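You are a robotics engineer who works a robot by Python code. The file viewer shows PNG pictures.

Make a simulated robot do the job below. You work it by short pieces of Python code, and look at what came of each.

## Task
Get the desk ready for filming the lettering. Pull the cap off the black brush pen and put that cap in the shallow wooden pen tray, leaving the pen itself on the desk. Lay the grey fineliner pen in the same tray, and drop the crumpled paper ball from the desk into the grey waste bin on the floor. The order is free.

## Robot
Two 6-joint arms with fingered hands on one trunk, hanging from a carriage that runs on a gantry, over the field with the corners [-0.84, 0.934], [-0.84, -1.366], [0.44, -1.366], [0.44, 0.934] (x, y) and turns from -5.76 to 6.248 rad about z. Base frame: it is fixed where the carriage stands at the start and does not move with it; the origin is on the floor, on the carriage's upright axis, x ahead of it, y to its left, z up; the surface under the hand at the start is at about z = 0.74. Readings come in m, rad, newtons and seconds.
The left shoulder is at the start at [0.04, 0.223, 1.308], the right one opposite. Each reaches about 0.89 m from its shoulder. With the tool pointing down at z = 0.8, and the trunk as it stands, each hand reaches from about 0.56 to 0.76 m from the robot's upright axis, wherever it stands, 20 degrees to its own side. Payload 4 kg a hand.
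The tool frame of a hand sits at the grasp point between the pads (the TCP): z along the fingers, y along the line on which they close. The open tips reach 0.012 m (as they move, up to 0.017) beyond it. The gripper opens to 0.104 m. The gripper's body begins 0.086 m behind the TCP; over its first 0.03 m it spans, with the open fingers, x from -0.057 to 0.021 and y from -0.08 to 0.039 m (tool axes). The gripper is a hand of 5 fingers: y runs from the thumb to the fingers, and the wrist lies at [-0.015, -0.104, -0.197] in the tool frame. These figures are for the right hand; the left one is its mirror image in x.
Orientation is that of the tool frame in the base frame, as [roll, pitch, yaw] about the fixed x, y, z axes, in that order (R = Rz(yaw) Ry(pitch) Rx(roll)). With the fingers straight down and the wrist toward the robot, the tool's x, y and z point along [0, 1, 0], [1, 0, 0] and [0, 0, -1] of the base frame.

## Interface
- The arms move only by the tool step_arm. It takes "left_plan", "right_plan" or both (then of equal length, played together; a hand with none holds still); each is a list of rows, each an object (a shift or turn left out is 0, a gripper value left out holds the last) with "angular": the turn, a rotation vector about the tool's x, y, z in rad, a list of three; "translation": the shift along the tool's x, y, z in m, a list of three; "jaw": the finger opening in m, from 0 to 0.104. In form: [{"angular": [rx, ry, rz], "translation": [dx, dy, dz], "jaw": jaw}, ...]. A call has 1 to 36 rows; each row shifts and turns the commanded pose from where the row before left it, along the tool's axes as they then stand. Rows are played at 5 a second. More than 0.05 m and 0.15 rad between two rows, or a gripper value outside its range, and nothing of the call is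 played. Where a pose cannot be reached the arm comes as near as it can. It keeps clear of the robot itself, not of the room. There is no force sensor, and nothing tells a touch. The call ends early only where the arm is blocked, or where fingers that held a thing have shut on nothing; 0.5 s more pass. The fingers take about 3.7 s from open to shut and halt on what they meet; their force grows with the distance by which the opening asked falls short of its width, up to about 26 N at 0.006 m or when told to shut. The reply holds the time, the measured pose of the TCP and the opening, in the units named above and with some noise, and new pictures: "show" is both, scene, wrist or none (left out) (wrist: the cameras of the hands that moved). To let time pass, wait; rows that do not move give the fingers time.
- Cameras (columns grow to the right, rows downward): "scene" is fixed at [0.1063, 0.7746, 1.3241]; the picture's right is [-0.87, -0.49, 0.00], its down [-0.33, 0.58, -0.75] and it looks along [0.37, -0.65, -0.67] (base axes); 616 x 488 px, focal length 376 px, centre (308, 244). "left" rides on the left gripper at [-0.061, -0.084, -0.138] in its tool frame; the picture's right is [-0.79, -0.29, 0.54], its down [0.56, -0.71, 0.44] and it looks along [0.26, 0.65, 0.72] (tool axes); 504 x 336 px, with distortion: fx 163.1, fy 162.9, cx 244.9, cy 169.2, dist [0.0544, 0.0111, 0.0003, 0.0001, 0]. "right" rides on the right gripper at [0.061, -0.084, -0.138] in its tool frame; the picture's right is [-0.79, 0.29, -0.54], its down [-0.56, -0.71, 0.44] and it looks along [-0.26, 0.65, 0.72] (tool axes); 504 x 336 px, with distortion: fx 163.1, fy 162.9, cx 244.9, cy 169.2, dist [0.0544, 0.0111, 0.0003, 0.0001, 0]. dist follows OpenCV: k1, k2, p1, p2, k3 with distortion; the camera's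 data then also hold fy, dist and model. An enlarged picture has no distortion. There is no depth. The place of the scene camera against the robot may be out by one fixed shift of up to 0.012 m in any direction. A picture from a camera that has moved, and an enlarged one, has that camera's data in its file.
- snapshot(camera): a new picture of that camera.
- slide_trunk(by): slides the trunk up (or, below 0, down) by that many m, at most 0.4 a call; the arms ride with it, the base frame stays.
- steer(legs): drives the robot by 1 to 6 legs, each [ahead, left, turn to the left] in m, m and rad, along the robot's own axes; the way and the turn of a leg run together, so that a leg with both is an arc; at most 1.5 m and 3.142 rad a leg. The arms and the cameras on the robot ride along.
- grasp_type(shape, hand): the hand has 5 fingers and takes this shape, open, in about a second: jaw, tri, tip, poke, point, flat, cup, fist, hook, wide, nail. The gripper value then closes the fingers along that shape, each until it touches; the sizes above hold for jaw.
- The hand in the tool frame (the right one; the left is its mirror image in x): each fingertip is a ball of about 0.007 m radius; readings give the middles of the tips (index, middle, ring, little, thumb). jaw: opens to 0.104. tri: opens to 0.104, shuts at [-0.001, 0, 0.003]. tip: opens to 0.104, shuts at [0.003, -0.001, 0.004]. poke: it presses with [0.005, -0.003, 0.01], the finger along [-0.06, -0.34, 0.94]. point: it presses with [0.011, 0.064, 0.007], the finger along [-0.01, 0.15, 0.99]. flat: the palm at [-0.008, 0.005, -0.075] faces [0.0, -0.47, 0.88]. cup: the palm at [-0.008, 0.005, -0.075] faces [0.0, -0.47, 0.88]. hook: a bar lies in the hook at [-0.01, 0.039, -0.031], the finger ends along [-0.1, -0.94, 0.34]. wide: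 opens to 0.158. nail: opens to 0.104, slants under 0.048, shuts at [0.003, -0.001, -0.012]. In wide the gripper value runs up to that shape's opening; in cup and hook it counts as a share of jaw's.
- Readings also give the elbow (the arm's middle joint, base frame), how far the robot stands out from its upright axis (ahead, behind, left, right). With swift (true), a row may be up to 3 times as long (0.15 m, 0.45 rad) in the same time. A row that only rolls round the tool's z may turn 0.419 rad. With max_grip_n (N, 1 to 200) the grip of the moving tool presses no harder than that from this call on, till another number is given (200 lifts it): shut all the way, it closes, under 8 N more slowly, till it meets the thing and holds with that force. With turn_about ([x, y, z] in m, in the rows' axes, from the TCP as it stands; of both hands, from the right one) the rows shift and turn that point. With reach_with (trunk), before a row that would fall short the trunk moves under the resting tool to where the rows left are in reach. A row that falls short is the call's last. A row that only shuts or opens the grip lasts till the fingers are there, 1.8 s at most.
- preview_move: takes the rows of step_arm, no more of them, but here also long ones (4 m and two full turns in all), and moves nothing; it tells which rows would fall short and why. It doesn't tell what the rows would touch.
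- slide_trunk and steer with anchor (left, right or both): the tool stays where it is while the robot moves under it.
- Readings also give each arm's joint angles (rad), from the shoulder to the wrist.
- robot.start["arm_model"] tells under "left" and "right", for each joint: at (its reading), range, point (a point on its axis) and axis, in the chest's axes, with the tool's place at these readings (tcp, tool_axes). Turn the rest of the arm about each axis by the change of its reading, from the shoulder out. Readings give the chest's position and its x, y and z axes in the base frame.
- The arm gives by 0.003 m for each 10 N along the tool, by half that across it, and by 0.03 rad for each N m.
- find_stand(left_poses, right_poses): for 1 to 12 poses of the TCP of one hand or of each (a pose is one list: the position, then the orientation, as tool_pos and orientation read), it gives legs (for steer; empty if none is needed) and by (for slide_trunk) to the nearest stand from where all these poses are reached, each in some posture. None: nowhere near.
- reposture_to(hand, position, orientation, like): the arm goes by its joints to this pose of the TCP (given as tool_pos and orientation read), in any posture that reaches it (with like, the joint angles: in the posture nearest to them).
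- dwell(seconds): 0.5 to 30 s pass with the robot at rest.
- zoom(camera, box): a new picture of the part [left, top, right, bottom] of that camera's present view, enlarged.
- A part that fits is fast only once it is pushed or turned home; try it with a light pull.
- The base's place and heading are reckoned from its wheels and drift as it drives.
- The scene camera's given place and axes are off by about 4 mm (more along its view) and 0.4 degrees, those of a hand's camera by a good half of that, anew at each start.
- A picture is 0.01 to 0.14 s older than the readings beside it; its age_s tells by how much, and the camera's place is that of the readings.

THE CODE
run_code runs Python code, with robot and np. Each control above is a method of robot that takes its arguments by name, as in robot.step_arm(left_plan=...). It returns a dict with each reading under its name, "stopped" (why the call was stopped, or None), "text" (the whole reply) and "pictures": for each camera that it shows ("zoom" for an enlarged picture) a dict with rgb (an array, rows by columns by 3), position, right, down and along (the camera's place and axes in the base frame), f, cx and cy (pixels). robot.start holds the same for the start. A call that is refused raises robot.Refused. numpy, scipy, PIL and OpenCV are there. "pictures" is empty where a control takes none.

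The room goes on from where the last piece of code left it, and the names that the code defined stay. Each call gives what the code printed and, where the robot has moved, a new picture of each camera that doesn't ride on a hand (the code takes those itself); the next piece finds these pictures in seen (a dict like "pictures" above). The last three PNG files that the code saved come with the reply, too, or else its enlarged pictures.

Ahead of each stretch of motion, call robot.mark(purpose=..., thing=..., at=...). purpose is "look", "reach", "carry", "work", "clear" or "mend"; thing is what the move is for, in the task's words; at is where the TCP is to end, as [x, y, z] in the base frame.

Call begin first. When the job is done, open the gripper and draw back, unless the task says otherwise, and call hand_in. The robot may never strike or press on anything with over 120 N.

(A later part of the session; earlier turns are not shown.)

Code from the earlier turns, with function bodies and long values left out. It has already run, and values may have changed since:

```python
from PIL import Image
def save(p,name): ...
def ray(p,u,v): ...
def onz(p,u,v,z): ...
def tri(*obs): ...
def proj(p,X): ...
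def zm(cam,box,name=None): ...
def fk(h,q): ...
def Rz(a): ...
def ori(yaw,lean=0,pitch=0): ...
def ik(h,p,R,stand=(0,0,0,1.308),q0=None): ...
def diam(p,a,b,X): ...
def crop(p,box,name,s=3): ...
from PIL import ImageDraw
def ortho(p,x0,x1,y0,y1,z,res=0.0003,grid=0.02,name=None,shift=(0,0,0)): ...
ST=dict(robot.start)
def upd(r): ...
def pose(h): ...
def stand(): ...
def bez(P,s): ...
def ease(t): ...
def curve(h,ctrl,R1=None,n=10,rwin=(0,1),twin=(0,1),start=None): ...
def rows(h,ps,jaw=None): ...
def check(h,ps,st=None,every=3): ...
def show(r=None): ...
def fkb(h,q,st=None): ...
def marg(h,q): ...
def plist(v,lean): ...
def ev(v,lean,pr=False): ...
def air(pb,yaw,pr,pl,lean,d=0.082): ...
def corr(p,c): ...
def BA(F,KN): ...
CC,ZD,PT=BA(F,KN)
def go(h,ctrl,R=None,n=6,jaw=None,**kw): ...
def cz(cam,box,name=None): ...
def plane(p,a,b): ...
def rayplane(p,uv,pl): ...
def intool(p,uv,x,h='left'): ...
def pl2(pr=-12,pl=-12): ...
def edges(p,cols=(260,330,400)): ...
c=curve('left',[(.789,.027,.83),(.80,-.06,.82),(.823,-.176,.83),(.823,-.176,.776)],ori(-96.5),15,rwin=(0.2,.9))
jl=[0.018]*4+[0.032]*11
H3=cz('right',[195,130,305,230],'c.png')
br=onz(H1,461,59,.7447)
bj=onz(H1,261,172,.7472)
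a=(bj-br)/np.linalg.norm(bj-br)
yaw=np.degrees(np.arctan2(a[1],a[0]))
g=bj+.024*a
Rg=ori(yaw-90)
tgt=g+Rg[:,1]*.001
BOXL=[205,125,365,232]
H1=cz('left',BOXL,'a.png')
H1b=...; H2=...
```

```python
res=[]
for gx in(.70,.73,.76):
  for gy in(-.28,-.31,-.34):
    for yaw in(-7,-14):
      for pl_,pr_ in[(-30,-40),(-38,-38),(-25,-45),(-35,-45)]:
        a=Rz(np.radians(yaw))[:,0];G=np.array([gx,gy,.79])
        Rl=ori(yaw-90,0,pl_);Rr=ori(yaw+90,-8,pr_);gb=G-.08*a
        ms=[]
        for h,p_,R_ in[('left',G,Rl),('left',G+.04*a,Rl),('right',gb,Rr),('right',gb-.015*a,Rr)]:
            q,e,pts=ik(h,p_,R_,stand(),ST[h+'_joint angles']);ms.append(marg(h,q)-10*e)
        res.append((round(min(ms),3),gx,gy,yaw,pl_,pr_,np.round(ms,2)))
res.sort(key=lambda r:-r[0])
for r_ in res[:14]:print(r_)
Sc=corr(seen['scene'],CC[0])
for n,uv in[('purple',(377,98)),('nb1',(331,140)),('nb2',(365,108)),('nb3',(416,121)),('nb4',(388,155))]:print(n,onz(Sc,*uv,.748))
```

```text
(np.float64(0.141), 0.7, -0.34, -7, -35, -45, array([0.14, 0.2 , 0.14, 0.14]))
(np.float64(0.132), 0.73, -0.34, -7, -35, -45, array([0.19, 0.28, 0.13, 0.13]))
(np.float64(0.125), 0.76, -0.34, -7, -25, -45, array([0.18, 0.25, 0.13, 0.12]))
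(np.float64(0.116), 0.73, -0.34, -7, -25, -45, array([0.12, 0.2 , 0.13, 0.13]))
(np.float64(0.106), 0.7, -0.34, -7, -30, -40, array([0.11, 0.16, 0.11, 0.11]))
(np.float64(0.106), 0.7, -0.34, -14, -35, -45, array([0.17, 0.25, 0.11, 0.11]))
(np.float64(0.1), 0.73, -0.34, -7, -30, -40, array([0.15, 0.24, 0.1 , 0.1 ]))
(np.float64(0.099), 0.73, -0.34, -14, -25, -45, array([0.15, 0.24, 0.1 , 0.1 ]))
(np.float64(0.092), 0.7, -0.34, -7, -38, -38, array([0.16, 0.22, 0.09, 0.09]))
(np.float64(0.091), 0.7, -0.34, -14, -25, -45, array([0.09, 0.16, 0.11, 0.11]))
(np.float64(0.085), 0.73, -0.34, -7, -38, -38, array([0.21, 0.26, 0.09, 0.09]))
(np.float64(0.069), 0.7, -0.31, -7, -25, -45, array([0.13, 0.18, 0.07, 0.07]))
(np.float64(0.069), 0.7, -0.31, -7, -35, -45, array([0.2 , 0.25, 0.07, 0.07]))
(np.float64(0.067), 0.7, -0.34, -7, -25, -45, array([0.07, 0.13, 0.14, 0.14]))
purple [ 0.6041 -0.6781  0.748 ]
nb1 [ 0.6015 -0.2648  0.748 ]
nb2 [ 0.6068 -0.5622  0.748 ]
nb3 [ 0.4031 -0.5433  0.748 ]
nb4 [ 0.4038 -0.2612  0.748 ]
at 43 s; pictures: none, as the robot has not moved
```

```python
p,R=pose('left');x1=tri((H1b,433,69),(H2,553,337));x2=tri((H1b,210,217),(H2,309,249));print(R.T@(x1[0]-p),R.T@(x2[0]-p),x1[1],x2[1])
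yaw=-8;a=Rz(np.radians(yaw))[:,0];G=np.array([.735,-.335,.795]);Rl=ori(yaw-90,0,-32);Rr=ori(yaw+90,-5,-42)
gb=G+Rl@np.array([-.08,-.003,.007]);pre=gb-Rr[:,2]*.036
cl=curve('left',[(.815,-.19,.80),G],Rl,11,rwin=(.1,1));cr=curve('right',[pre+[-.01,-.01,.02],pre],Rr,11)
check('left',cl);check('right',cr)
tx=robot.preview_move(left_plan=rows('left',cl),right_plan=rows('right',cr))['text'];print(tx)
if tx.startswith('every row'):
    robot.mark(purpose='carry',thing='black brush pen',at=G.tolist())
    r=upd(robot.step_arm(left_plan=rows('left',cl),right_plan=rows('right',cr)));show();print(ST['left_fingertips'],ST['right_fingertips'])
    I1=cz('left',BOXL,'a.png');I2=cz('right',[170,140,320,250],'b.png');I3=cz('scene',[275,85,365,155],'c.png')
```

```text
[-0.1033  0.0033  0.0077] [-0.0246 -0.0028  0.0025] [0.0010682090805906642, 0.0010682090805905454] [0.0007553619757644856, 0.0007553619757644942]
left 2 [ 0.809 -0.199  0.782] q [ 0.58  0.04  0.    1.01  0.74 -1.54 -1.51] e 0.0 elb [ 0.52 -0.07  1.04] wr [ 0.84 -0.09  0.97]
left 5 [ 0.775 -0.263  0.794] q [ 0.49  0.    0.    1.14  0.92 -1.54 -1.48] e 0.0 elb [ 0.5  -0.08  1.02] wr [ 0.81 -0.11  0.96]
left 8 [ 0.743 -0.32   0.795] q [ 0.44 -0.04  0.    1.12  1.11 -1.48 -1.54] e 0.0 elb [ 0.48 -0.09  1.01] wr [ 0.78 -0.14  0.92]
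left 10 [ 0.735 -0.335  0.795] q [ 0.43 -0.05  0.    1.1   1.16 -1.47 -1.57] e 0.0 elb [ 0.47 -0.1   1.01] wr [ 0.78 -0.15  0.91]
 max step 0.026 0.082
right 2 [ 0.592 -0.366  0.851] q [-0.05 -0.04  0.    1.87  1.18 -1.54 -1.18] e 0.0 elb [ 0.23 -0.47  0.96] wr [ 0.54 -0.56  0.95]
right 5 [ 0.622 -0.36   0.837] q [ 0.06 -0.04  0.    1.67  1.26 -1.55 -1.37] e 0.0 elb [ 0.27 -0.48  0.97] wr [ 0.58 -0.56  0.93]
right 8 [ 0.645 -0.351  0.82 ] q [ 0.17 -0.05  0.    1.46  1.32 -1.56 -1.56] e 0.0 elb [ 0.31 -0.48  0.97] wr [ 0.61 -0.56  0.9 ]
right 10 [ 0.649 -0.348  0.814] q [ 0.2  -0.05  0.    1.4   1.33 -1.57 -1.61] e 0.0 elb [ 0.32 -0.48  0.98] wr [ 0.62 -0.56  0.89]
 max step 0.012 0.047
every row is in reach
left fingertips at the last pose, as now bent (base frame): [[0.727, -0.345, 0.797], [0.743, -0.347, 0.796], [0.767, -0.302, 0.847], [0.784, -0.298, 0.85], [0.737, -0.324, 0.784]]
right fingertips at the last pose, as now bent (base frame): [[0.644, -0.328, 0.826], [0.66, -0.332, 0.826], [0.662, -0.394, 0.852], [0.677, -0.403, 0.855], [0.646, -0.362, 0.797]]
stopped None t 45.8 stand (0.2256, -0.2528, -0.213, 1.3075)
left [0.7331, -0.3363, 0.7944] [2.584, 0.002, -0.139] w 0.0097 [0.421, -0.045, 0.0, 1.115, 1.162, -1.47, -1.567]
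right [0.6478, -0.3482, 0.8149] [2.403, 0.06, 2.945] w 0.0282 [0.187, -0.054, 0.0, 1.407, 1.33, -1.571, -1.609]
[[-0.0061, 0.0108, 0.0042], [0.0095, 0.0087, 0.0032], [0.0267, -0.0053, -0.0635], [0.0437, -0.0088, -0.0699], [-0.0007, -0.0152, 0.0032]] [[0.0073, 0.0223, 0.0035], [-0.0096, 0.0213, 0.0041], [-0.0258, -0.0067, -0.0558], [-0.0416, -0.0097, -0.0608], [0.0012, -0.0223, 0.0031]]
at 46 s; pictures: scene, a.png, b.png, c.png
```

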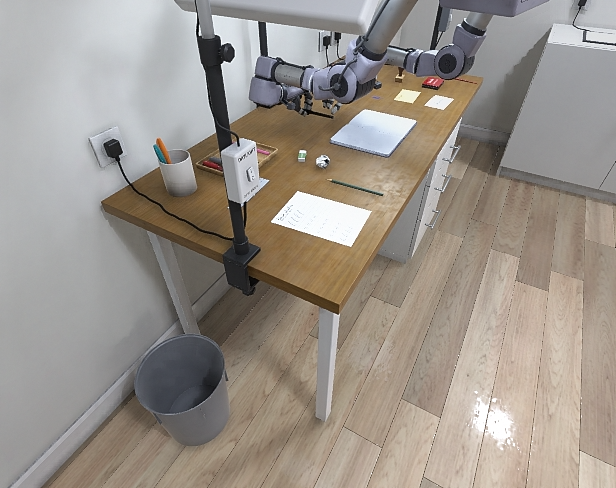

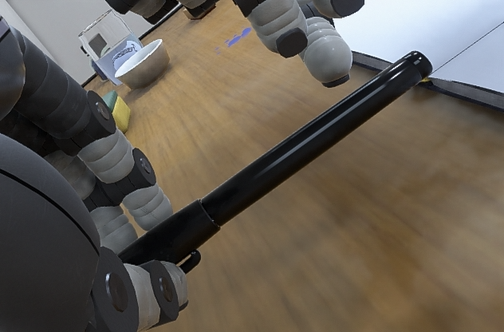

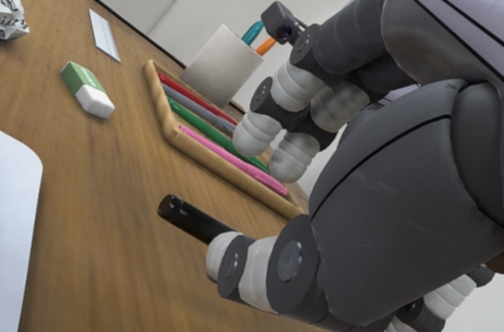

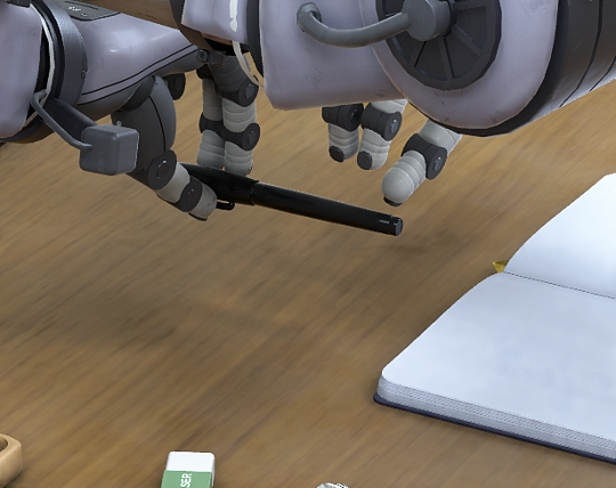

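```python
x1=tri((I1,424,62),(I2,164,206));x1b=tri((I1,424,62),(I2,164,206),(I3,399,226));print(x1,x1b)
x2=tri((I1,210,215),(I3,253,193));print(x2)
x2b=rayplane(I1,(210,215),plane(I2,(164,206),(222,236)));print(x2b,np.linalg.norm(x2b-x1[0]),np.linalg.norm(x2[0]-x1[0]))
pR,RR=pose('right');pL,RL=pose('left')
print('in right',RR.T@(x1[0]-pR),RR.T@(x2[0]-pR),RR.T@(x2b-pR));print('in left',RL.T@(x1[0]-pL),RL.T@(x2[0]-pL),RL.T@(x2b-pL))
th=tri((I1,328,62),(I2,230,256));print('thumb',RR.T@(th[0]-pR),th[1])
for i in(0,1,4):X=pR+RR@np.array(ST['right_fingertips'][i]);print(proj(I1,X),proj(I2,X),proj(I3,X))
```

```text
(array([ 0.6334, -0.3325,  0.7899]), [2.5014565479240047e-05, 2.5014565479278144e-05]) (array([ 0.6317, -0.3356,  0.7904]), [0.001964104263171094, 0.0008622989339698764, 0.0015569072753738014])
(array([ 0.713 , -0.3369,  0.7895]), [0.0013422818851949458, 0.0013422818851948862])
[ 0.7125 -0.3302  0.7916] 0.07913888775596416 0.07973121553774028
in right [ 0.0187 -0.0068  0.0261] [-0.0601 -0.0019  0.0375] [-0.0584  0.0043  0.0403]
in left [-0.0993  0.0061  0.0093] [-0.0198  0.0002  0.0059] [-0.0213 -0.0043  0.0007]
thumb [-0.0027 -0.0191  0.0061] [1.4744518655231471e-05, 1.4744518655261781e-05]
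[340.2678 -17.586 ] [247.9894 136.6819] [370.8691 154.805 ]
[286.1559  19.7121] [282.0848 163.5108] [343.678  145.7532]
[334.8952  52.7984] [221.7723 257.8366] [397.6356 188.8059]
at 46 s; pictures: none, as the robot has not moved
```

```python
def mk(p,pts,name,rad=None):
    im=Image.fromarray(np.asarray(p['rgb']).astype(np.uint8));s=2;im=im.resize((im.width*s,im.height*s),Image.BICUBIC);d=ImageDraw.Draw(im)
    for k,X in enumerate(pts):
        v=X-p['position'];v/=np.linalg.norm(v);e1=np.cross(v,[0,0,1.]);e1/=np.linalg.norm(e1);e2=np.cross(v,e1);rr=rad[k]
        P=[tuple((proj(p,X+rr*(np.cos(t)*e1+np.sin(t)*e2))+.5)*s-.5) for t in np.linspace(0,2*np.pi,40)];d.line(P,fill=(255,0,0))
    im.save(name)
def tips(h):
    p,R=pose(h);return [p+R@np.array(ST[h+'_fingertips'][i]) for i in(0,1,4)]
J1=cz('left',[270,105,360,165]);J2=cz('right',[205,165,285,230]);J3=cz('scene',[300,95,345,130])
pts=tips('right')+[x1[0],x2b]+tips('left');rad=[.007,.007,.008,.0043,.0057,.007,.007,.008]
mk(J1,pts,'a.png',rad);mk(J2,pts,'b.png',rad);mk(J3,pts,'c.png',rad)
```

```text
at 46 s; pictures: a.png, b.png, c.png
```

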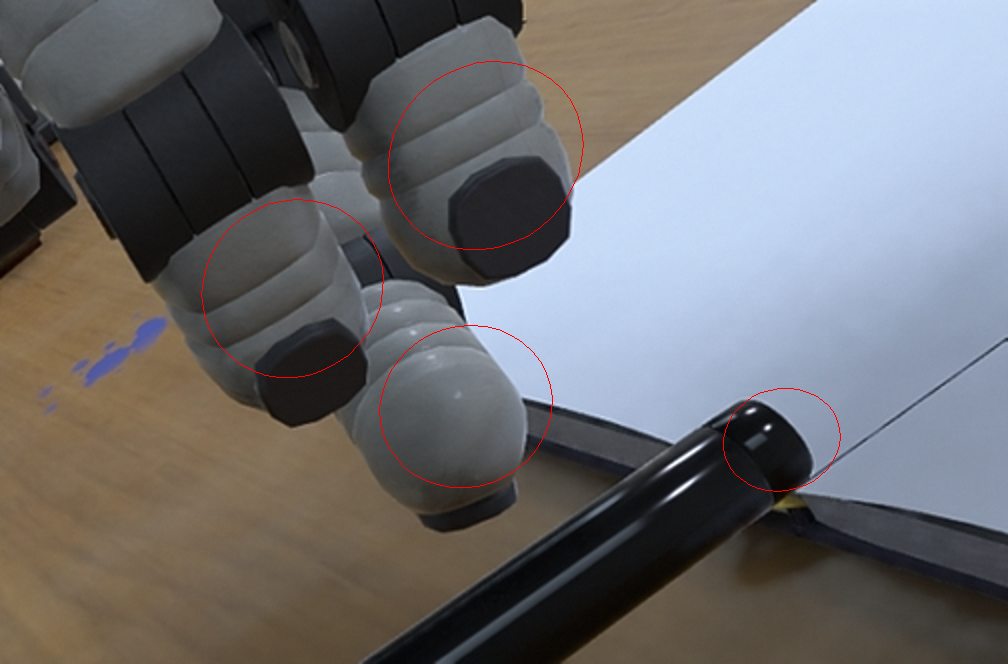

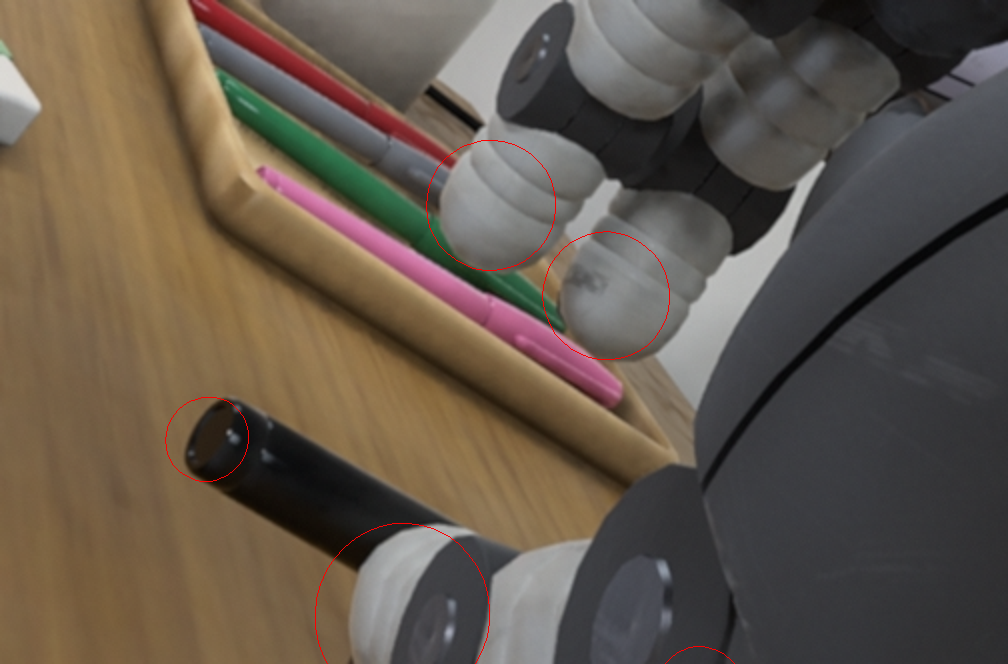

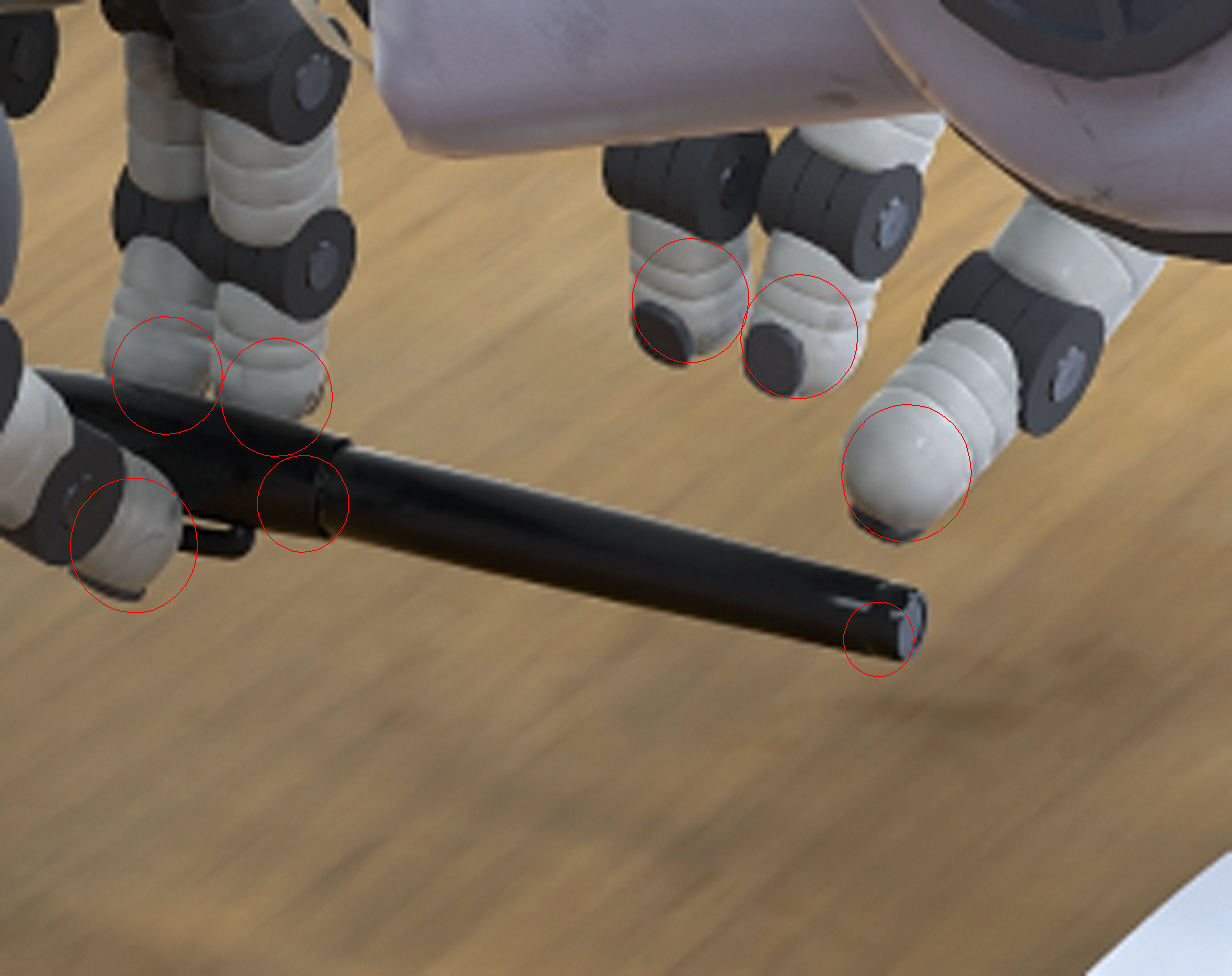

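```python
for obs in[((J1,401,205),(J2,97,219.5)),((J2,97,219.5),(J3,454,311.5)),((J1,401,205),(J3,454,311.5)),((J1,401,205),(J2,97,219.5),(J3,454,311.5))]:
    x,e=tri(*obs);print(x,np.round(e,4),RR.T@(x-pR),RL.T@(x-pL))
rear=x
gl=pL+RL@np.array([0,-.0028,.0035]);d=(gl-rear)/np.linalg.norm(gl-rear);print('dir',d,RR.T@d,np.linalg.norm(gl-rear))
j=rear+.0795*d;print(proj(J3,j),proj(I1,j),proj(J2,rear+.025*d)*2)
```

```text
[ 0.6305 -0.3345  0.7901] [0.0006 0.0006] [ 0.0211 -0.0084  0.0242] [-0.1018  0.0081  0.0104]
[ 0.6308 -0.3359  0.791 ] [0.0004 0.0004] [ 0.0205 -0.0089  0.0227] [-0.1014  0.0098  0.0104]
[ 0.6302 -0.3338  0.7913] [0.0009 0.0009] [ 0.0214 -0.0072  0.0237] [-0.1022  0.0083  0.0091]
[ 0.6305 -0.335   0.7907] [0.0011 0.0005 0.001 ] [ 0.021  -0.0084  0.0235] [-0.1018  0.0089  0.0102]
dir [ 0.9999 -0.0078 -0.0069] [-0.98    0.0945  0.175 ] 0.10269797720284803
[170.6391 251.5886] [215.2547 206.3565] [372.0944 537.7793]
at 46 s; pictures: none, as the robot has not moved
```

```python
d=np.array([.9999,-.010,-.003]);Rr=ori(89.4,-5,-42);gb=rear+.0235*d;tg=gb-Rr@np.array([0,-.0012,.0033]);print(tg,RR.T@(tg-pR))
robot.mark(purpose='reach',thing='black brush pen',at=tg.tolist())
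c=curve('right',[tg-Rr[:,2]*.016,tg],Rr,6,rwin=(0,.7));check('right',c)
r=upd(robot.step_arm(right_plan=rows('right',c,0.022)));show();print(ST['right_fingertips'])
J1=cz('left',[270,115,360,175]);J2=cz('right',[205,155,285,220]);J3=cz('scene',[300,95,345,130])
pts=tips('right')+[rear,gb]+tips('left')
mk(J1,pts,'a.png',rad);mk(J2,pts,'b.png',rad);mk(J3,pts,'c.png',rad)
pR,RR=pose('right');print(RR.T@(gb-pR))
```

```text
[ 0.6537 -0.3365  0.7938] [-0.0022 -0.005   0.0242]
right 2 [ 0.652 -0.344  0.804] q [ 0.29 -0.06  0.    1.24  1.32 -1.65 -1.7 ] e 0.0 elb [ 0.35 -0.49  0.99] wr [ 0.64 -0.55  0.88]
right 5 [ 0.654 -0.337  0.794] q [ 0.32 -0.08  0.    1.15  1.3  -1.65 -1.75] e 0.0 elb [ 0.36 -0.48  0.99] wr [ 0.65 -0.55  0.87]
 max step 0.006 0.043
stopped None t 47.5 stand (0.2256, -0.2528, -0.213, 1.3076)
left [0.7335, -0.3359, 0.7946] [2.584, 0.002, -0.141] w 0.0094 [0.422, -0.045, 0.0, 1.115, 1.162, -1.47, -1.566]
right [0.6538, -0.3369, 0.7935] [2.415, 0.072, 3.07] w 0.022 [0.312, -0.084, 0.0, 1.168, 1.286, -1.648, -1.751]
[[0.0073, 0.018, 0.0037], [-0.0105, 0.0177, 0.0047], [-0.0258, -0.0067, -0.0558], [-0.0416, -0.0097, -0.0608], [0.0004, -0.0192, 0.0034]]
[ 0.0002 -0.0007  0.0033]
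at 48 s; pictures: scene, a.png, b.png, c.png
```

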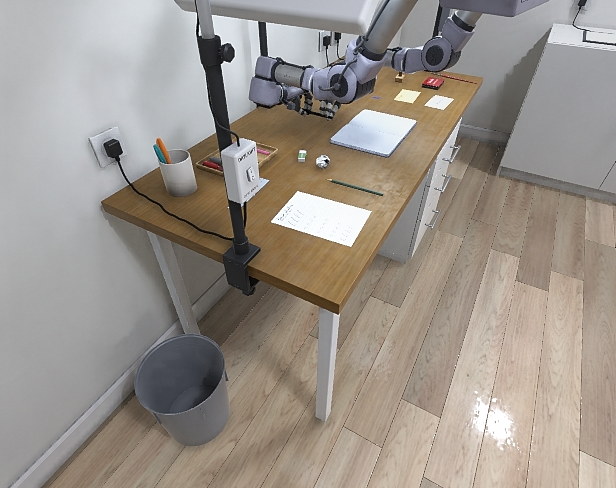

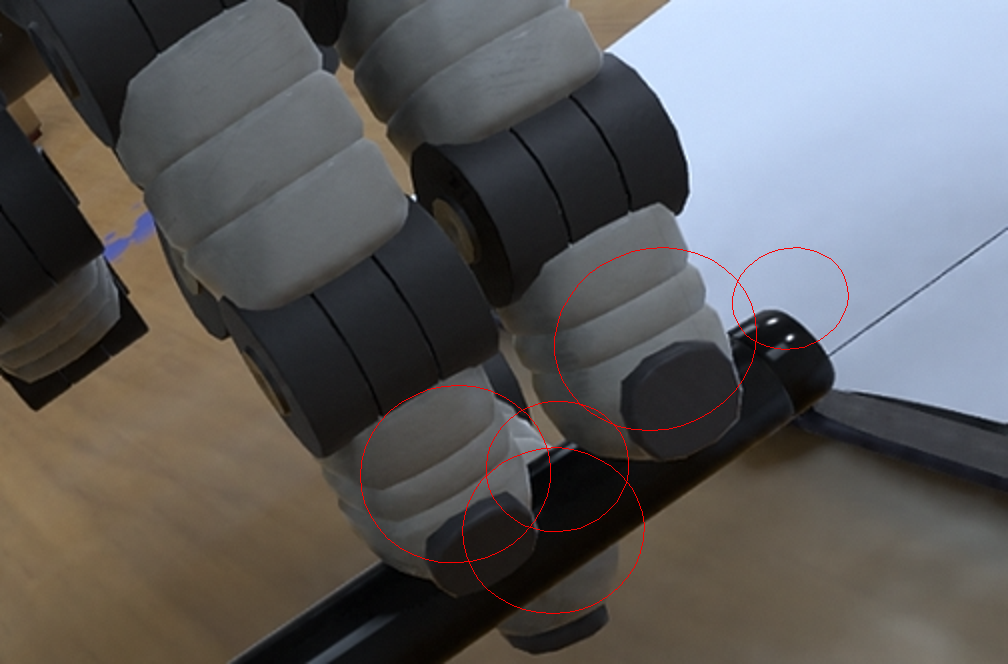

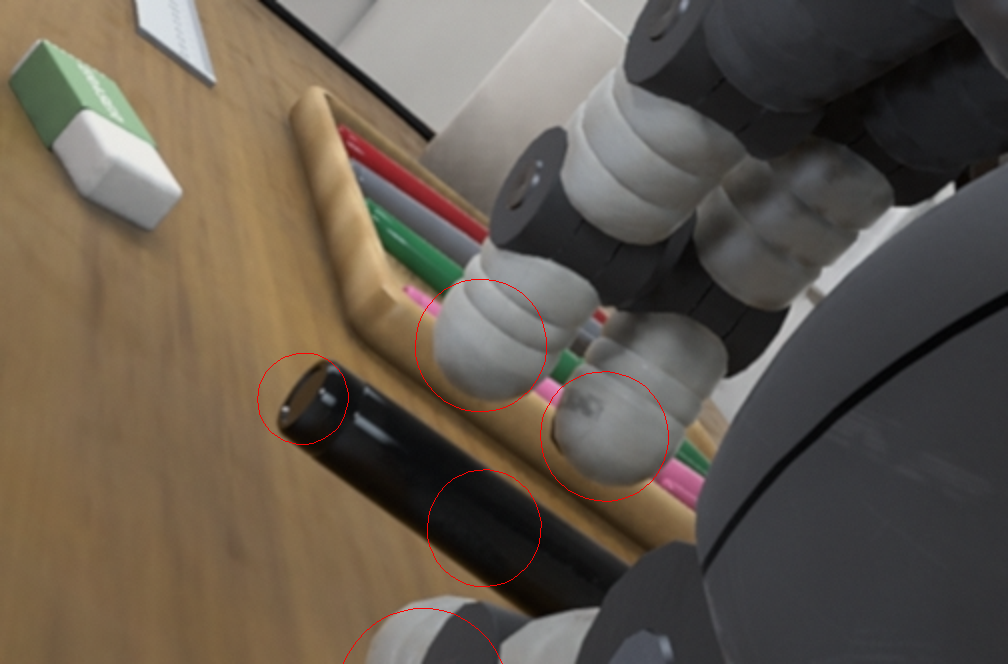

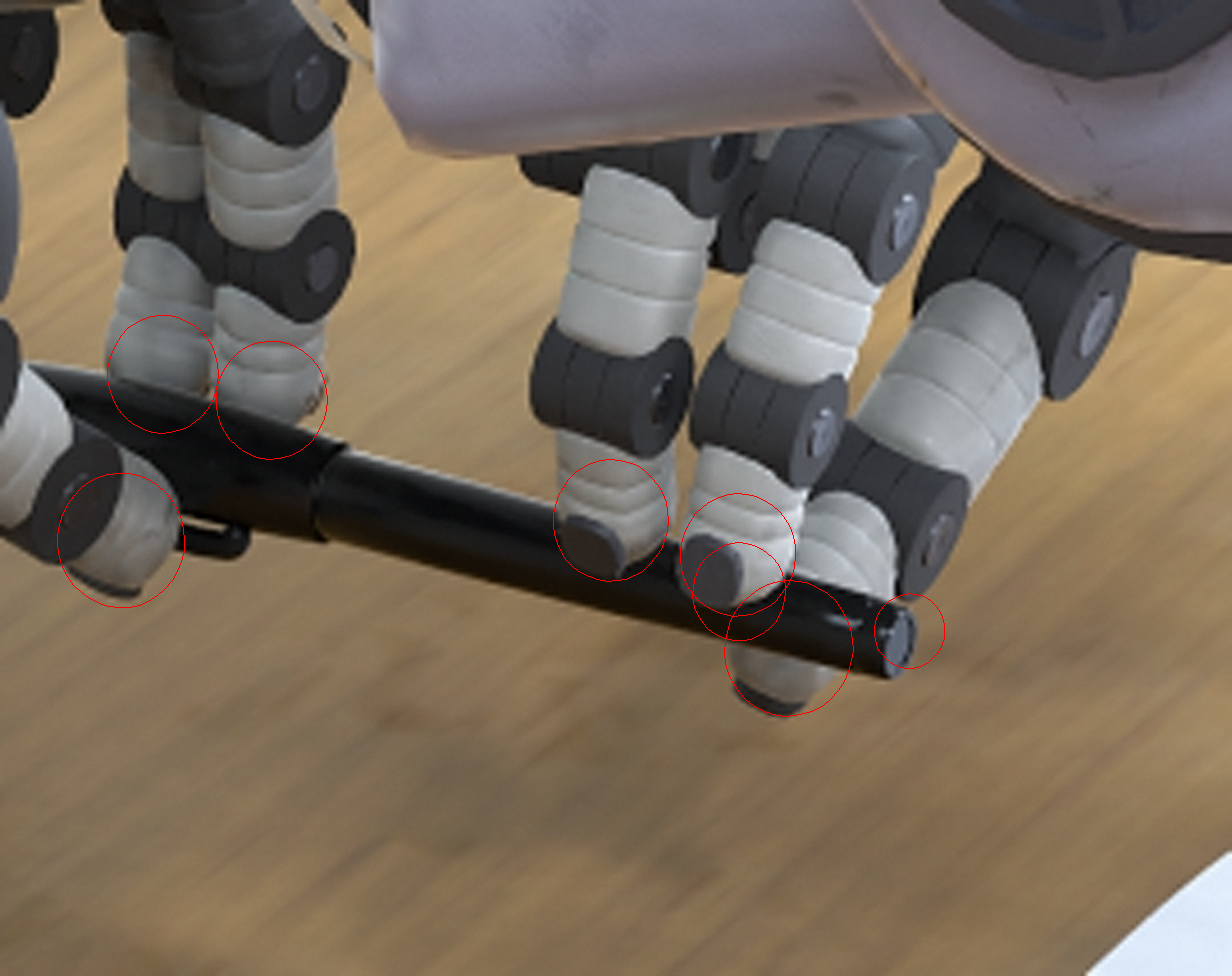

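```python
pL,RL=pose('left')
for obs in[((J1,412.5,159),(J2,144.5,203.5)),((J2,144.5,203.5),(J3,449.5,324)),((J1,412.5,159),(J2,144.5,203.5),(J3,449.5,324))]:
    x,e=tri(*obs);print(x,np.round(e,4),RR.T@(x-pR),RL.T@(x-pL))
rear=x;gl=pL+RL@np.array([0,-.0028,.0035]);d=(gl-rear)/np.linalg.norm(gl-rear);u=RR.T@(rear-pR);v=RR.T@d;print(d,v,u-v*u[0]/v[0])
```

```text
[ 0.6304 -0.3325  0.7885] [0.0005 0.0005] [ 0.024  -0.0002  0.0042] [-0.1026  0.0061  0.0113]
[ 0.6308 -0.3335  0.7889] [0.0002 0.0002] [ 0.0235 -0.0007  0.0034] [-0.1021  0.0071  0.0114]
[ 0.6304 -0.3327  0.7888] [0.0007 0.0005 0.0006] [ 0.0239 -0.0001  0.0039] [-0.1025  0.0064  0.0111]
[ 0.9996 -0.0257  0.0131] [-0.9972 -0.0048  0.0744] [ 0.     -0.0002  0.0057]
at 48 s; pictures: none, as the robot has not moved
```

```python
r=upd(robot.step_arm(right_plan=[{'translation':[0,.001,.002]},{'jaw':0.0}],max_grip_n=5));show();print(ST['right_fingertips'],ST['left_fingertips'])
def three():
    global J1,J2,J3
    J1=cz('left',[205,115,365,222],'a.png');J2=cz('right',[205,155,285,220],'b.png');J3=cz('scene',[295,92,345,130],'c.png')
three()
```

```text
stopped None t 49.2 stand (0.2256, -0.2528, -0.213, 1.3075)
left [0.7334, -0.3358, 0.7945] [2.584, 0.002, -0.139] w 0.0094 [0.422, -0.045, 0.0, 1.115, 1.162, -1.47, -1.567]
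right [0.6543, -0.3353, 0.7925] [2.415, 0.073, 3.069] w 0.0056 [0.314, -0.087, 0.0, 1.162, 1.285, -1.644, -1.754]
[[0.0058, 0.0097, 0.0042], [-0.0097, 0.0091, 0.0047], [-0.0254, -0.0071, -0.061], [-0.0426, -0.0104, -0.0655], [-0.0004, -0.0101, 0.003]] [[-0.0068, 0.0099, 0.0036], [0.0095, 0.0087, 0.0032], [0.0267, -0.0053, -0.0635], [0.0437, -0.0088, -0.0699], [0.0005, -0.0152, 0.0029]]
at 49 s; pictures: scene, a.png, b.png, c.png
```

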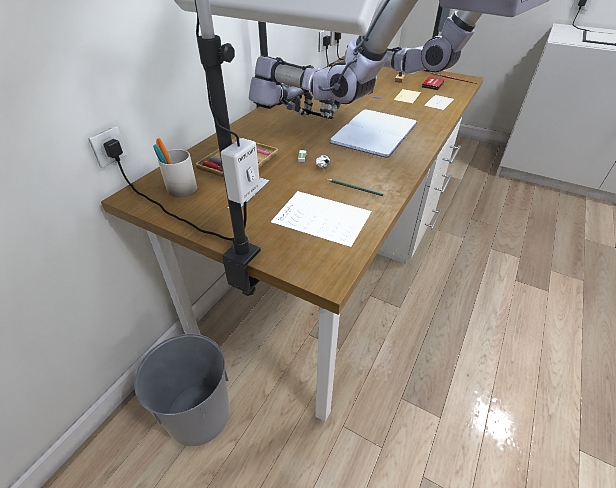

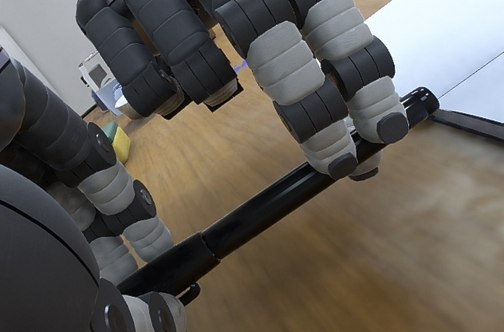

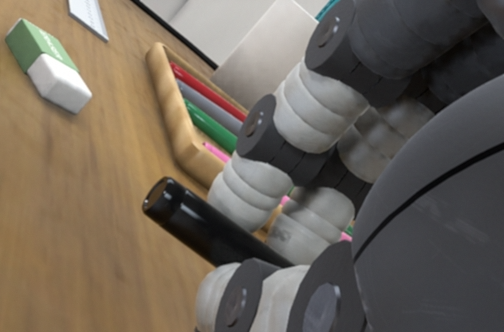

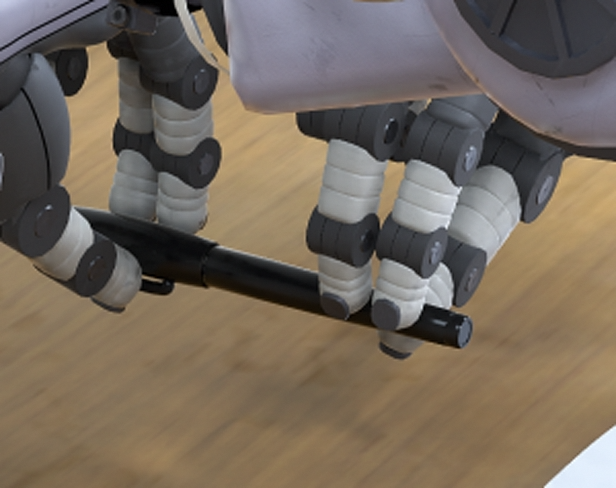

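```python
dpull=np.array([.9994,-.034,.004])
def pull(steps,**kw):
    p,R=pose('left');lp=[{'translation':(R.T@dpull*s).tolist()} for s in steps]
    r=upd(robot.step_arm(left_plan=lp,right_plan=[{'translation':[0,0,0]}]*len(lp),**kw));show();print(ST['right_fingertips'],ST['left_fingertips'])
robot.mark(purpose='work',thing='cap of the black brush pen',at=[0.785,-0.3375,0.795])
pull([0,0,.0015,.0015,.0015,.0015],max_grip_n=10)
three()
```

```text
stopped None t 50.9 stand (0.2256, -0.2528, -0.213, 1.3075)
left [0.7395, -0.3352, 0.7942] [2.585, 0.004, -0.143] w 0.0082 [0.44, -0.042, 0.0, 1.084, 1.168, -1.47, -1.576]
right [0.6571, -0.3345, 0.7937] [2.414, 0.075, 3.066] w 0.0037 [0.318, -0.087, 0.0, 1.159, 1.285, -1.642, -1.756]
[[0.0057, 0.0095, 0.0047], [-0.0097, 0.0091, 0.0047], [-0.0272, -0.0047, -0.0649], [-0.0428, -0.0076, -0.0705], [-0.0011, -0.012, 0.0031]] [[-0.0055, 0.0109, 0.0028], [0.0095, 0.0087, 0.0032], [0.0268, -0.0048, -0.064], [0.0437, -0.0088, -0.0699], [-0.0002, -0.0143, 0.002]]
at 51 s; pictures: scene, a.png, b.png, c.png
```

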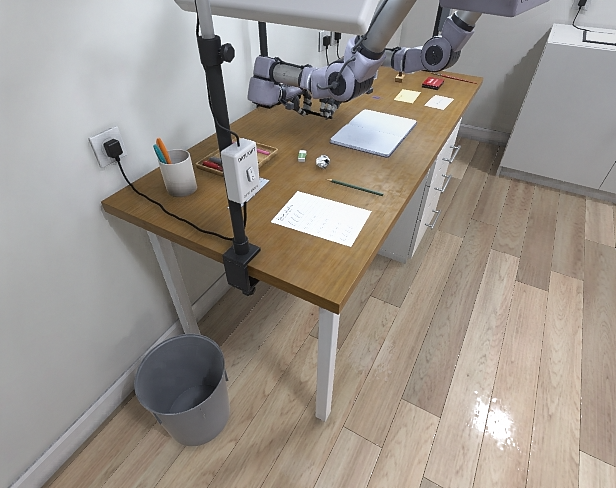

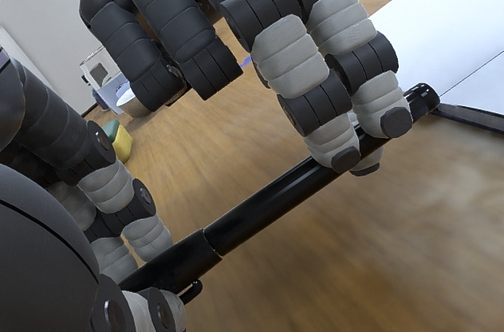

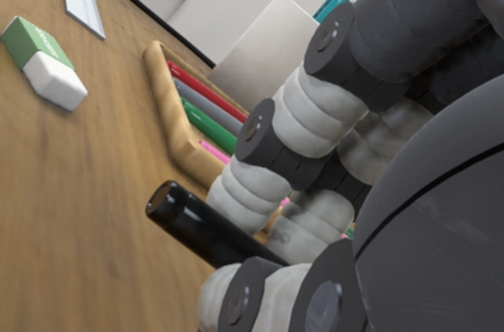

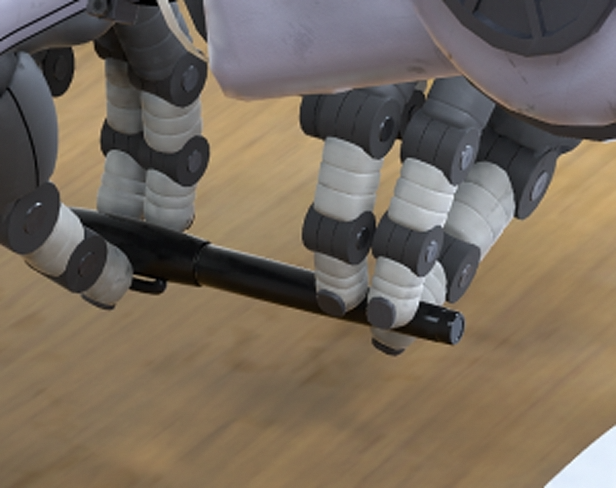

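```python
pull([.0015,.0015,.0015],max_grip_n=13)
three()
```

```text
stopped None t 51.8 stand (0.2256, -0.2528, -0.213, 1.3075)
left [0.7462, -0.3363, 0.7968] [2.585, 0.002, -0.139] w 0.0067 [0.463, -0.04, 0.0, 1.054, 1.169, -1.463, -1.585]
right [0.6543, -0.3351, 0.7926] [2.414, 0.071, 3.07] w 0.0038 [0.314, -0.087, 0.0, 1.162, 1.283, -1.644, -1.754]
[[0.0057, 0.0095, 0.0047], [-0.0097, 0.0091, 0.0047], [-0.0272, -0.0047, -0.0649], [-0.0439, -0.0074, -0.0707], [-0.0005, -0.0108, 0.0031]] [[-0.0059, 0.0096, 0.0042], [0.0095, 0.0087, 0.0032], [0.0268, -0.0048, -0.064], [0.043, -0.0065, -0.0708], [-0.0002, -0.0143, 0.002]]
at 52 s; pictures: scene, a.png, b.png, c.png
```

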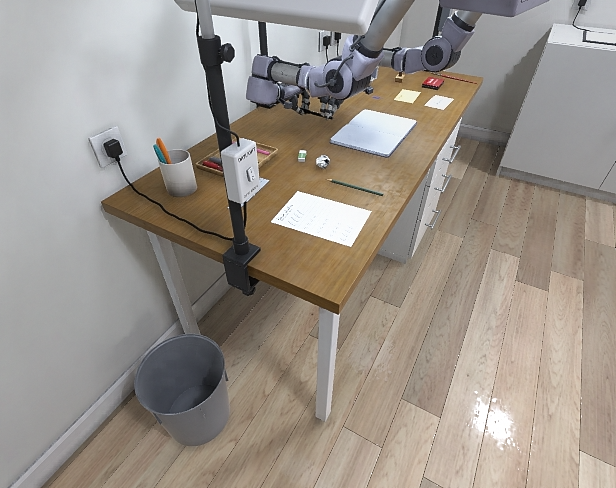

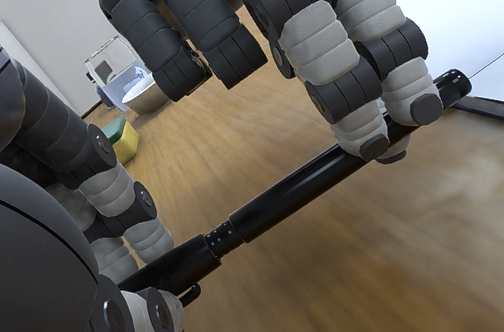

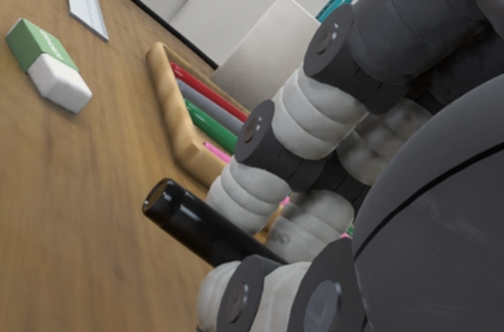

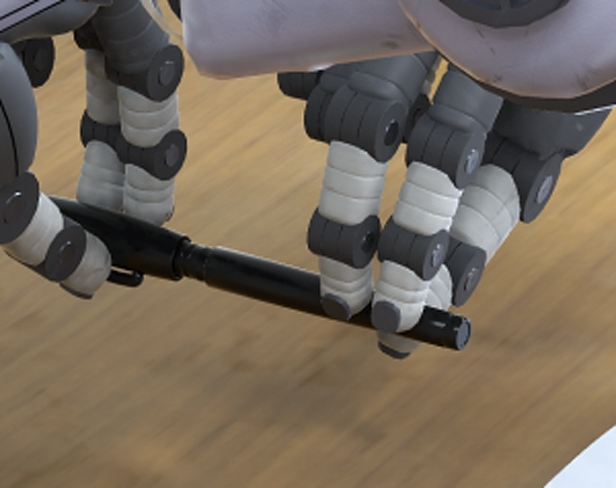

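```python
pull([.002,.004,.006,.008,.008,.008,.006,.003],max_grip_n=6)
J1=cz('left',[205,85,405,222],'a.png');J2=cz('right',[205,155,285,220],'b.png');J3=cz('scene',[270,82,345,135],'c.png')
```

```text
stopped None t 53.8 stand (0.2256, -0.2528, -0.213, 1.3075)
left [0.7915, -0.3373, 0.7963] [2.585, 0.002, -0.141] w 0.0071 [0.723, -0.017, 0.0, 0.602, 1.218, -1.401, -1.768]
right [0.6545, -0.3349, 0.7926] [2.414, 0.073, 3.067] w 0.0048 [0.314, -0.087, 0.0, 1.162, 1.283, -1.644, -1.754]
[[0.0059, 0.01, 0.0045], [-0.0097, 0.0091, 0.0047], [-0.0272, -0.0047, -0.0649], [-0.0439, -0.0074, -0.0707], [-0.0005, -0.0108, 0.0031]] [[-0.0059, 0.0096, 0.0042], [0.0103, 0.009, 0.0047], [0.0268, -0.0048, -0.064], [0.043, -0.0065, -0.0708], [0.0003, -0.0153, 0.0031]]
at 54 s; pictures: scene, a.png, b.png, c.png
```

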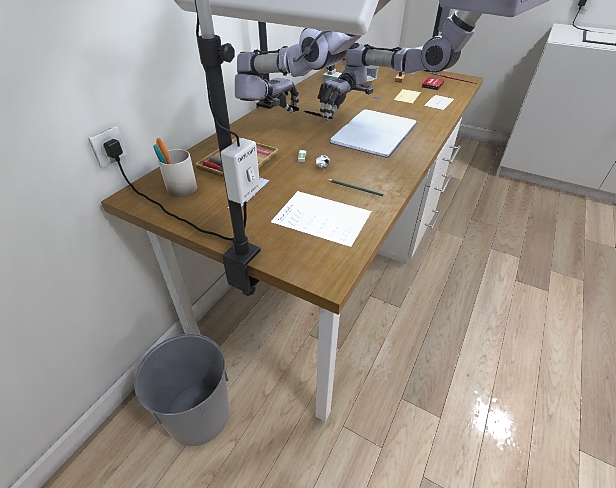

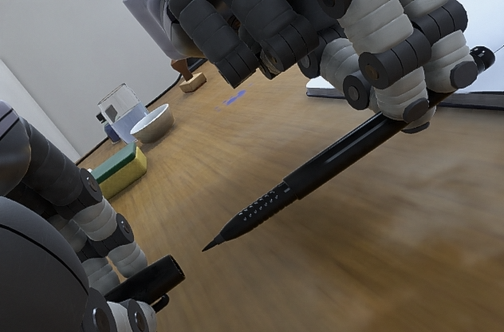

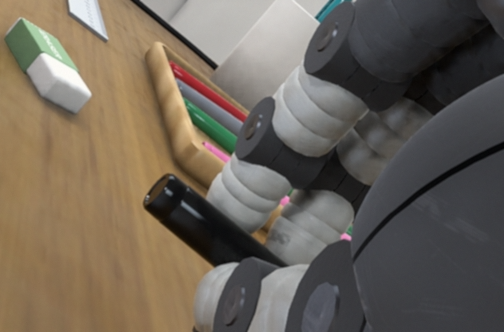

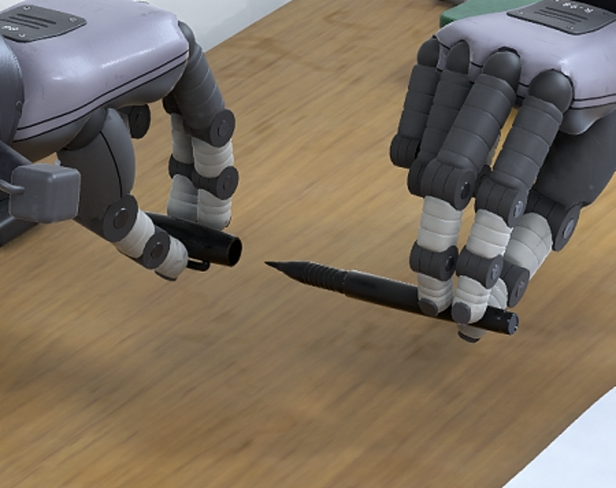

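```python
robot.mark(purpose='carry',thing='cap of the black brush pen',at=[0.814,-0.010,0.756])
c=curve('left',[(.795,-.2,.815),(.814,-.01,.83),(.814,-.010,.778)],ori(-94),14,rwin=(0,.85));check('left',c,every=2)
tx=robot.preview_move(left_plan=rows('left',c))['text'];print(tx)
if tx.startswith('every row'):
    r=upd(robot.step_arm(left_plan=rows('left',c)));show();print(ST['left_fingertips'])
    G1=cz('left',[150,100,380,300],'a.png');J2=cz('right',[205,155,285,220],'b.png');G2=cz('right',[205,125,285,190],'c.png')
```

```text
left 1 [ 0.792 -0.318  0.799] q [ 0.67 -0.    0.    0.73  1.17 -1.43 -1.69] e 0.0 elb [ 0.54 -0.1   1.06] wr [ 0.83 -0.13  0.92]
left 3 [ 0.794 -0.27   0.805] q [ 0.58  0.05  0.    0.96  1.09 -1.5  -1.56] e 0.0 elb [ 0.52 -0.07  1.04] wr [ 0.83 -0.1   0.94]
left 5 [ 0.798 -0.203  0.811] q [ 0.52  0.13  0.    1.13  1.03 -1.58 -1.47] e 0.0 elb [ 0.51 -0.04  1.03] wr [ 0.83 -0.05  0.97]
left 7 [ 0.803 -0.131  0.814] q [ 0.5   0.22  0.    1.2   0.98 -1.64 -1.44] e 0.0 elb [ 0.51 -0.01  1.03] wr [ 0.83 -0.    0.99]
left 9 [ 0.809 -0.064  0.81 ] q [ 0.5   0.31  0.    1.17  0.96 -1.65 -1.48] e 0.0 elb [0.51 0.02 1.03] wr [0.83 0.05 1.  ]
left 11 [ 0.813 -0.018  0.794] q [ 0.53  0.36  0.    1.05  0.96 -1.62 -1.57] e 0.0 elb [0.52 0.04 1.05] wr [0.84 0.08 0.99]
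left 13 [ 0.814 -0.01   0.778] q [ 0.56  0.36  0.    0.95  0.95 -1.59 -1.64] e 0.0 elb [0.53 0.04 1.05] wr [0.84 0.09 0.98]
 max step 0.036 0.07
every row is in reach
left fingertips at the last pose, as now bent (base frame): [[0.806, -0.02, 0.774], [0.822, -0.02, 0.773], [0.84, -0.008, 0.843], [0.856, -0.006, 0.849], [0.814, 0.005, 0.775]]
stopped None t 56.9 stand (0.2256, -0.2528, -0.213, 1.3075)
left [0.8131, -0.0095, 0.776] [3.141, -0.002, -0.069] w 0.0071 [0.543, 0.372, 0.0, 0.969, 0.962, -1.587, -1.637]
right [0.6543, -0.3347, 0.7922] [2.414, 0.071, 3.068] w 0.0055 [0.311, -0.087, 0.0, 1.166, 1.283, -1.644, -1.752]
[[-0.0059, 0.0096, 0.0042], [0.0103, 0.009, 0.0047], [0.0268, -0.0048, -0.064], [0.043, -0.0065, -0.0708], [0.0003, -0.0153, 0.0031]]
at 57 s; pictures: scene, a.png, b.png, c.png
```

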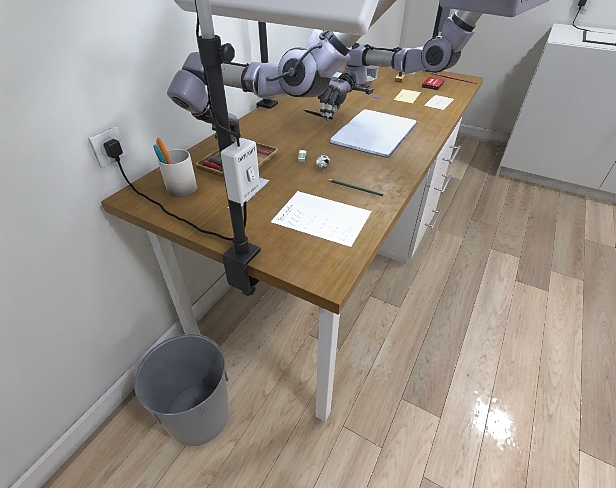

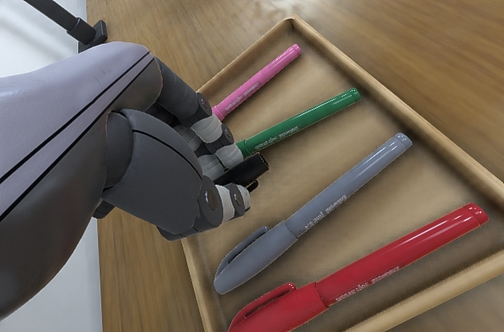

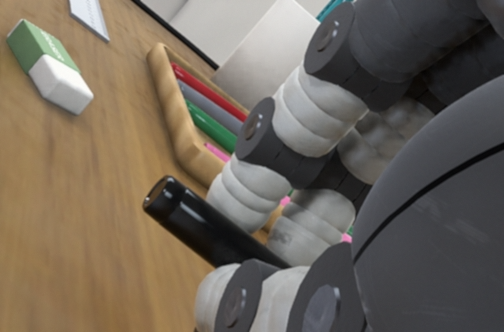

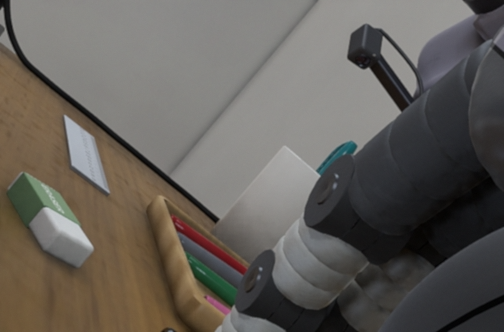

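```python
print('fine clip',onz(G1,266,227,.752),onz(G1,240,246,.752),'green',onz(G1,356,95,.749),onz(G1,246,147,.751))
r=go('left',[(.814,-.0095,.768),(.814,-.0095,.756)],None,4);show()
G1=cz('left',[180,130,330,260],'a.png');ortho(G1,.75,.89,-.07,.07,.751,res=.0003,grid=.01,name='b.png')
```

```text
fine clip [0.813  0.0188 0.752 ] [0.8335 0.0199 0.752 ] green [ 0.7212 -0.0206  0.749 ] [ 0.8004 -0.0372  0.751 ]
stopped None t 58.0 stand (0.2256, -0.2527, -0.213, 1.3076)
left [0.8148, -0.0094, 0.7593] [3.139, -0.002, -0.069] w 0.0073 [0.581, 0.358, 0.0, 0.848, 0.942, -1.539, -1.707]
right [0.6547, -0.3343, 0.7923] [2.414, 0.073, 3.068] w 0.0055 [0.311, -0.087, 0.0, 1.164, 1.283, -1.644, -1.752]
at 58 s; pictures: scene, a.png, b.png
```

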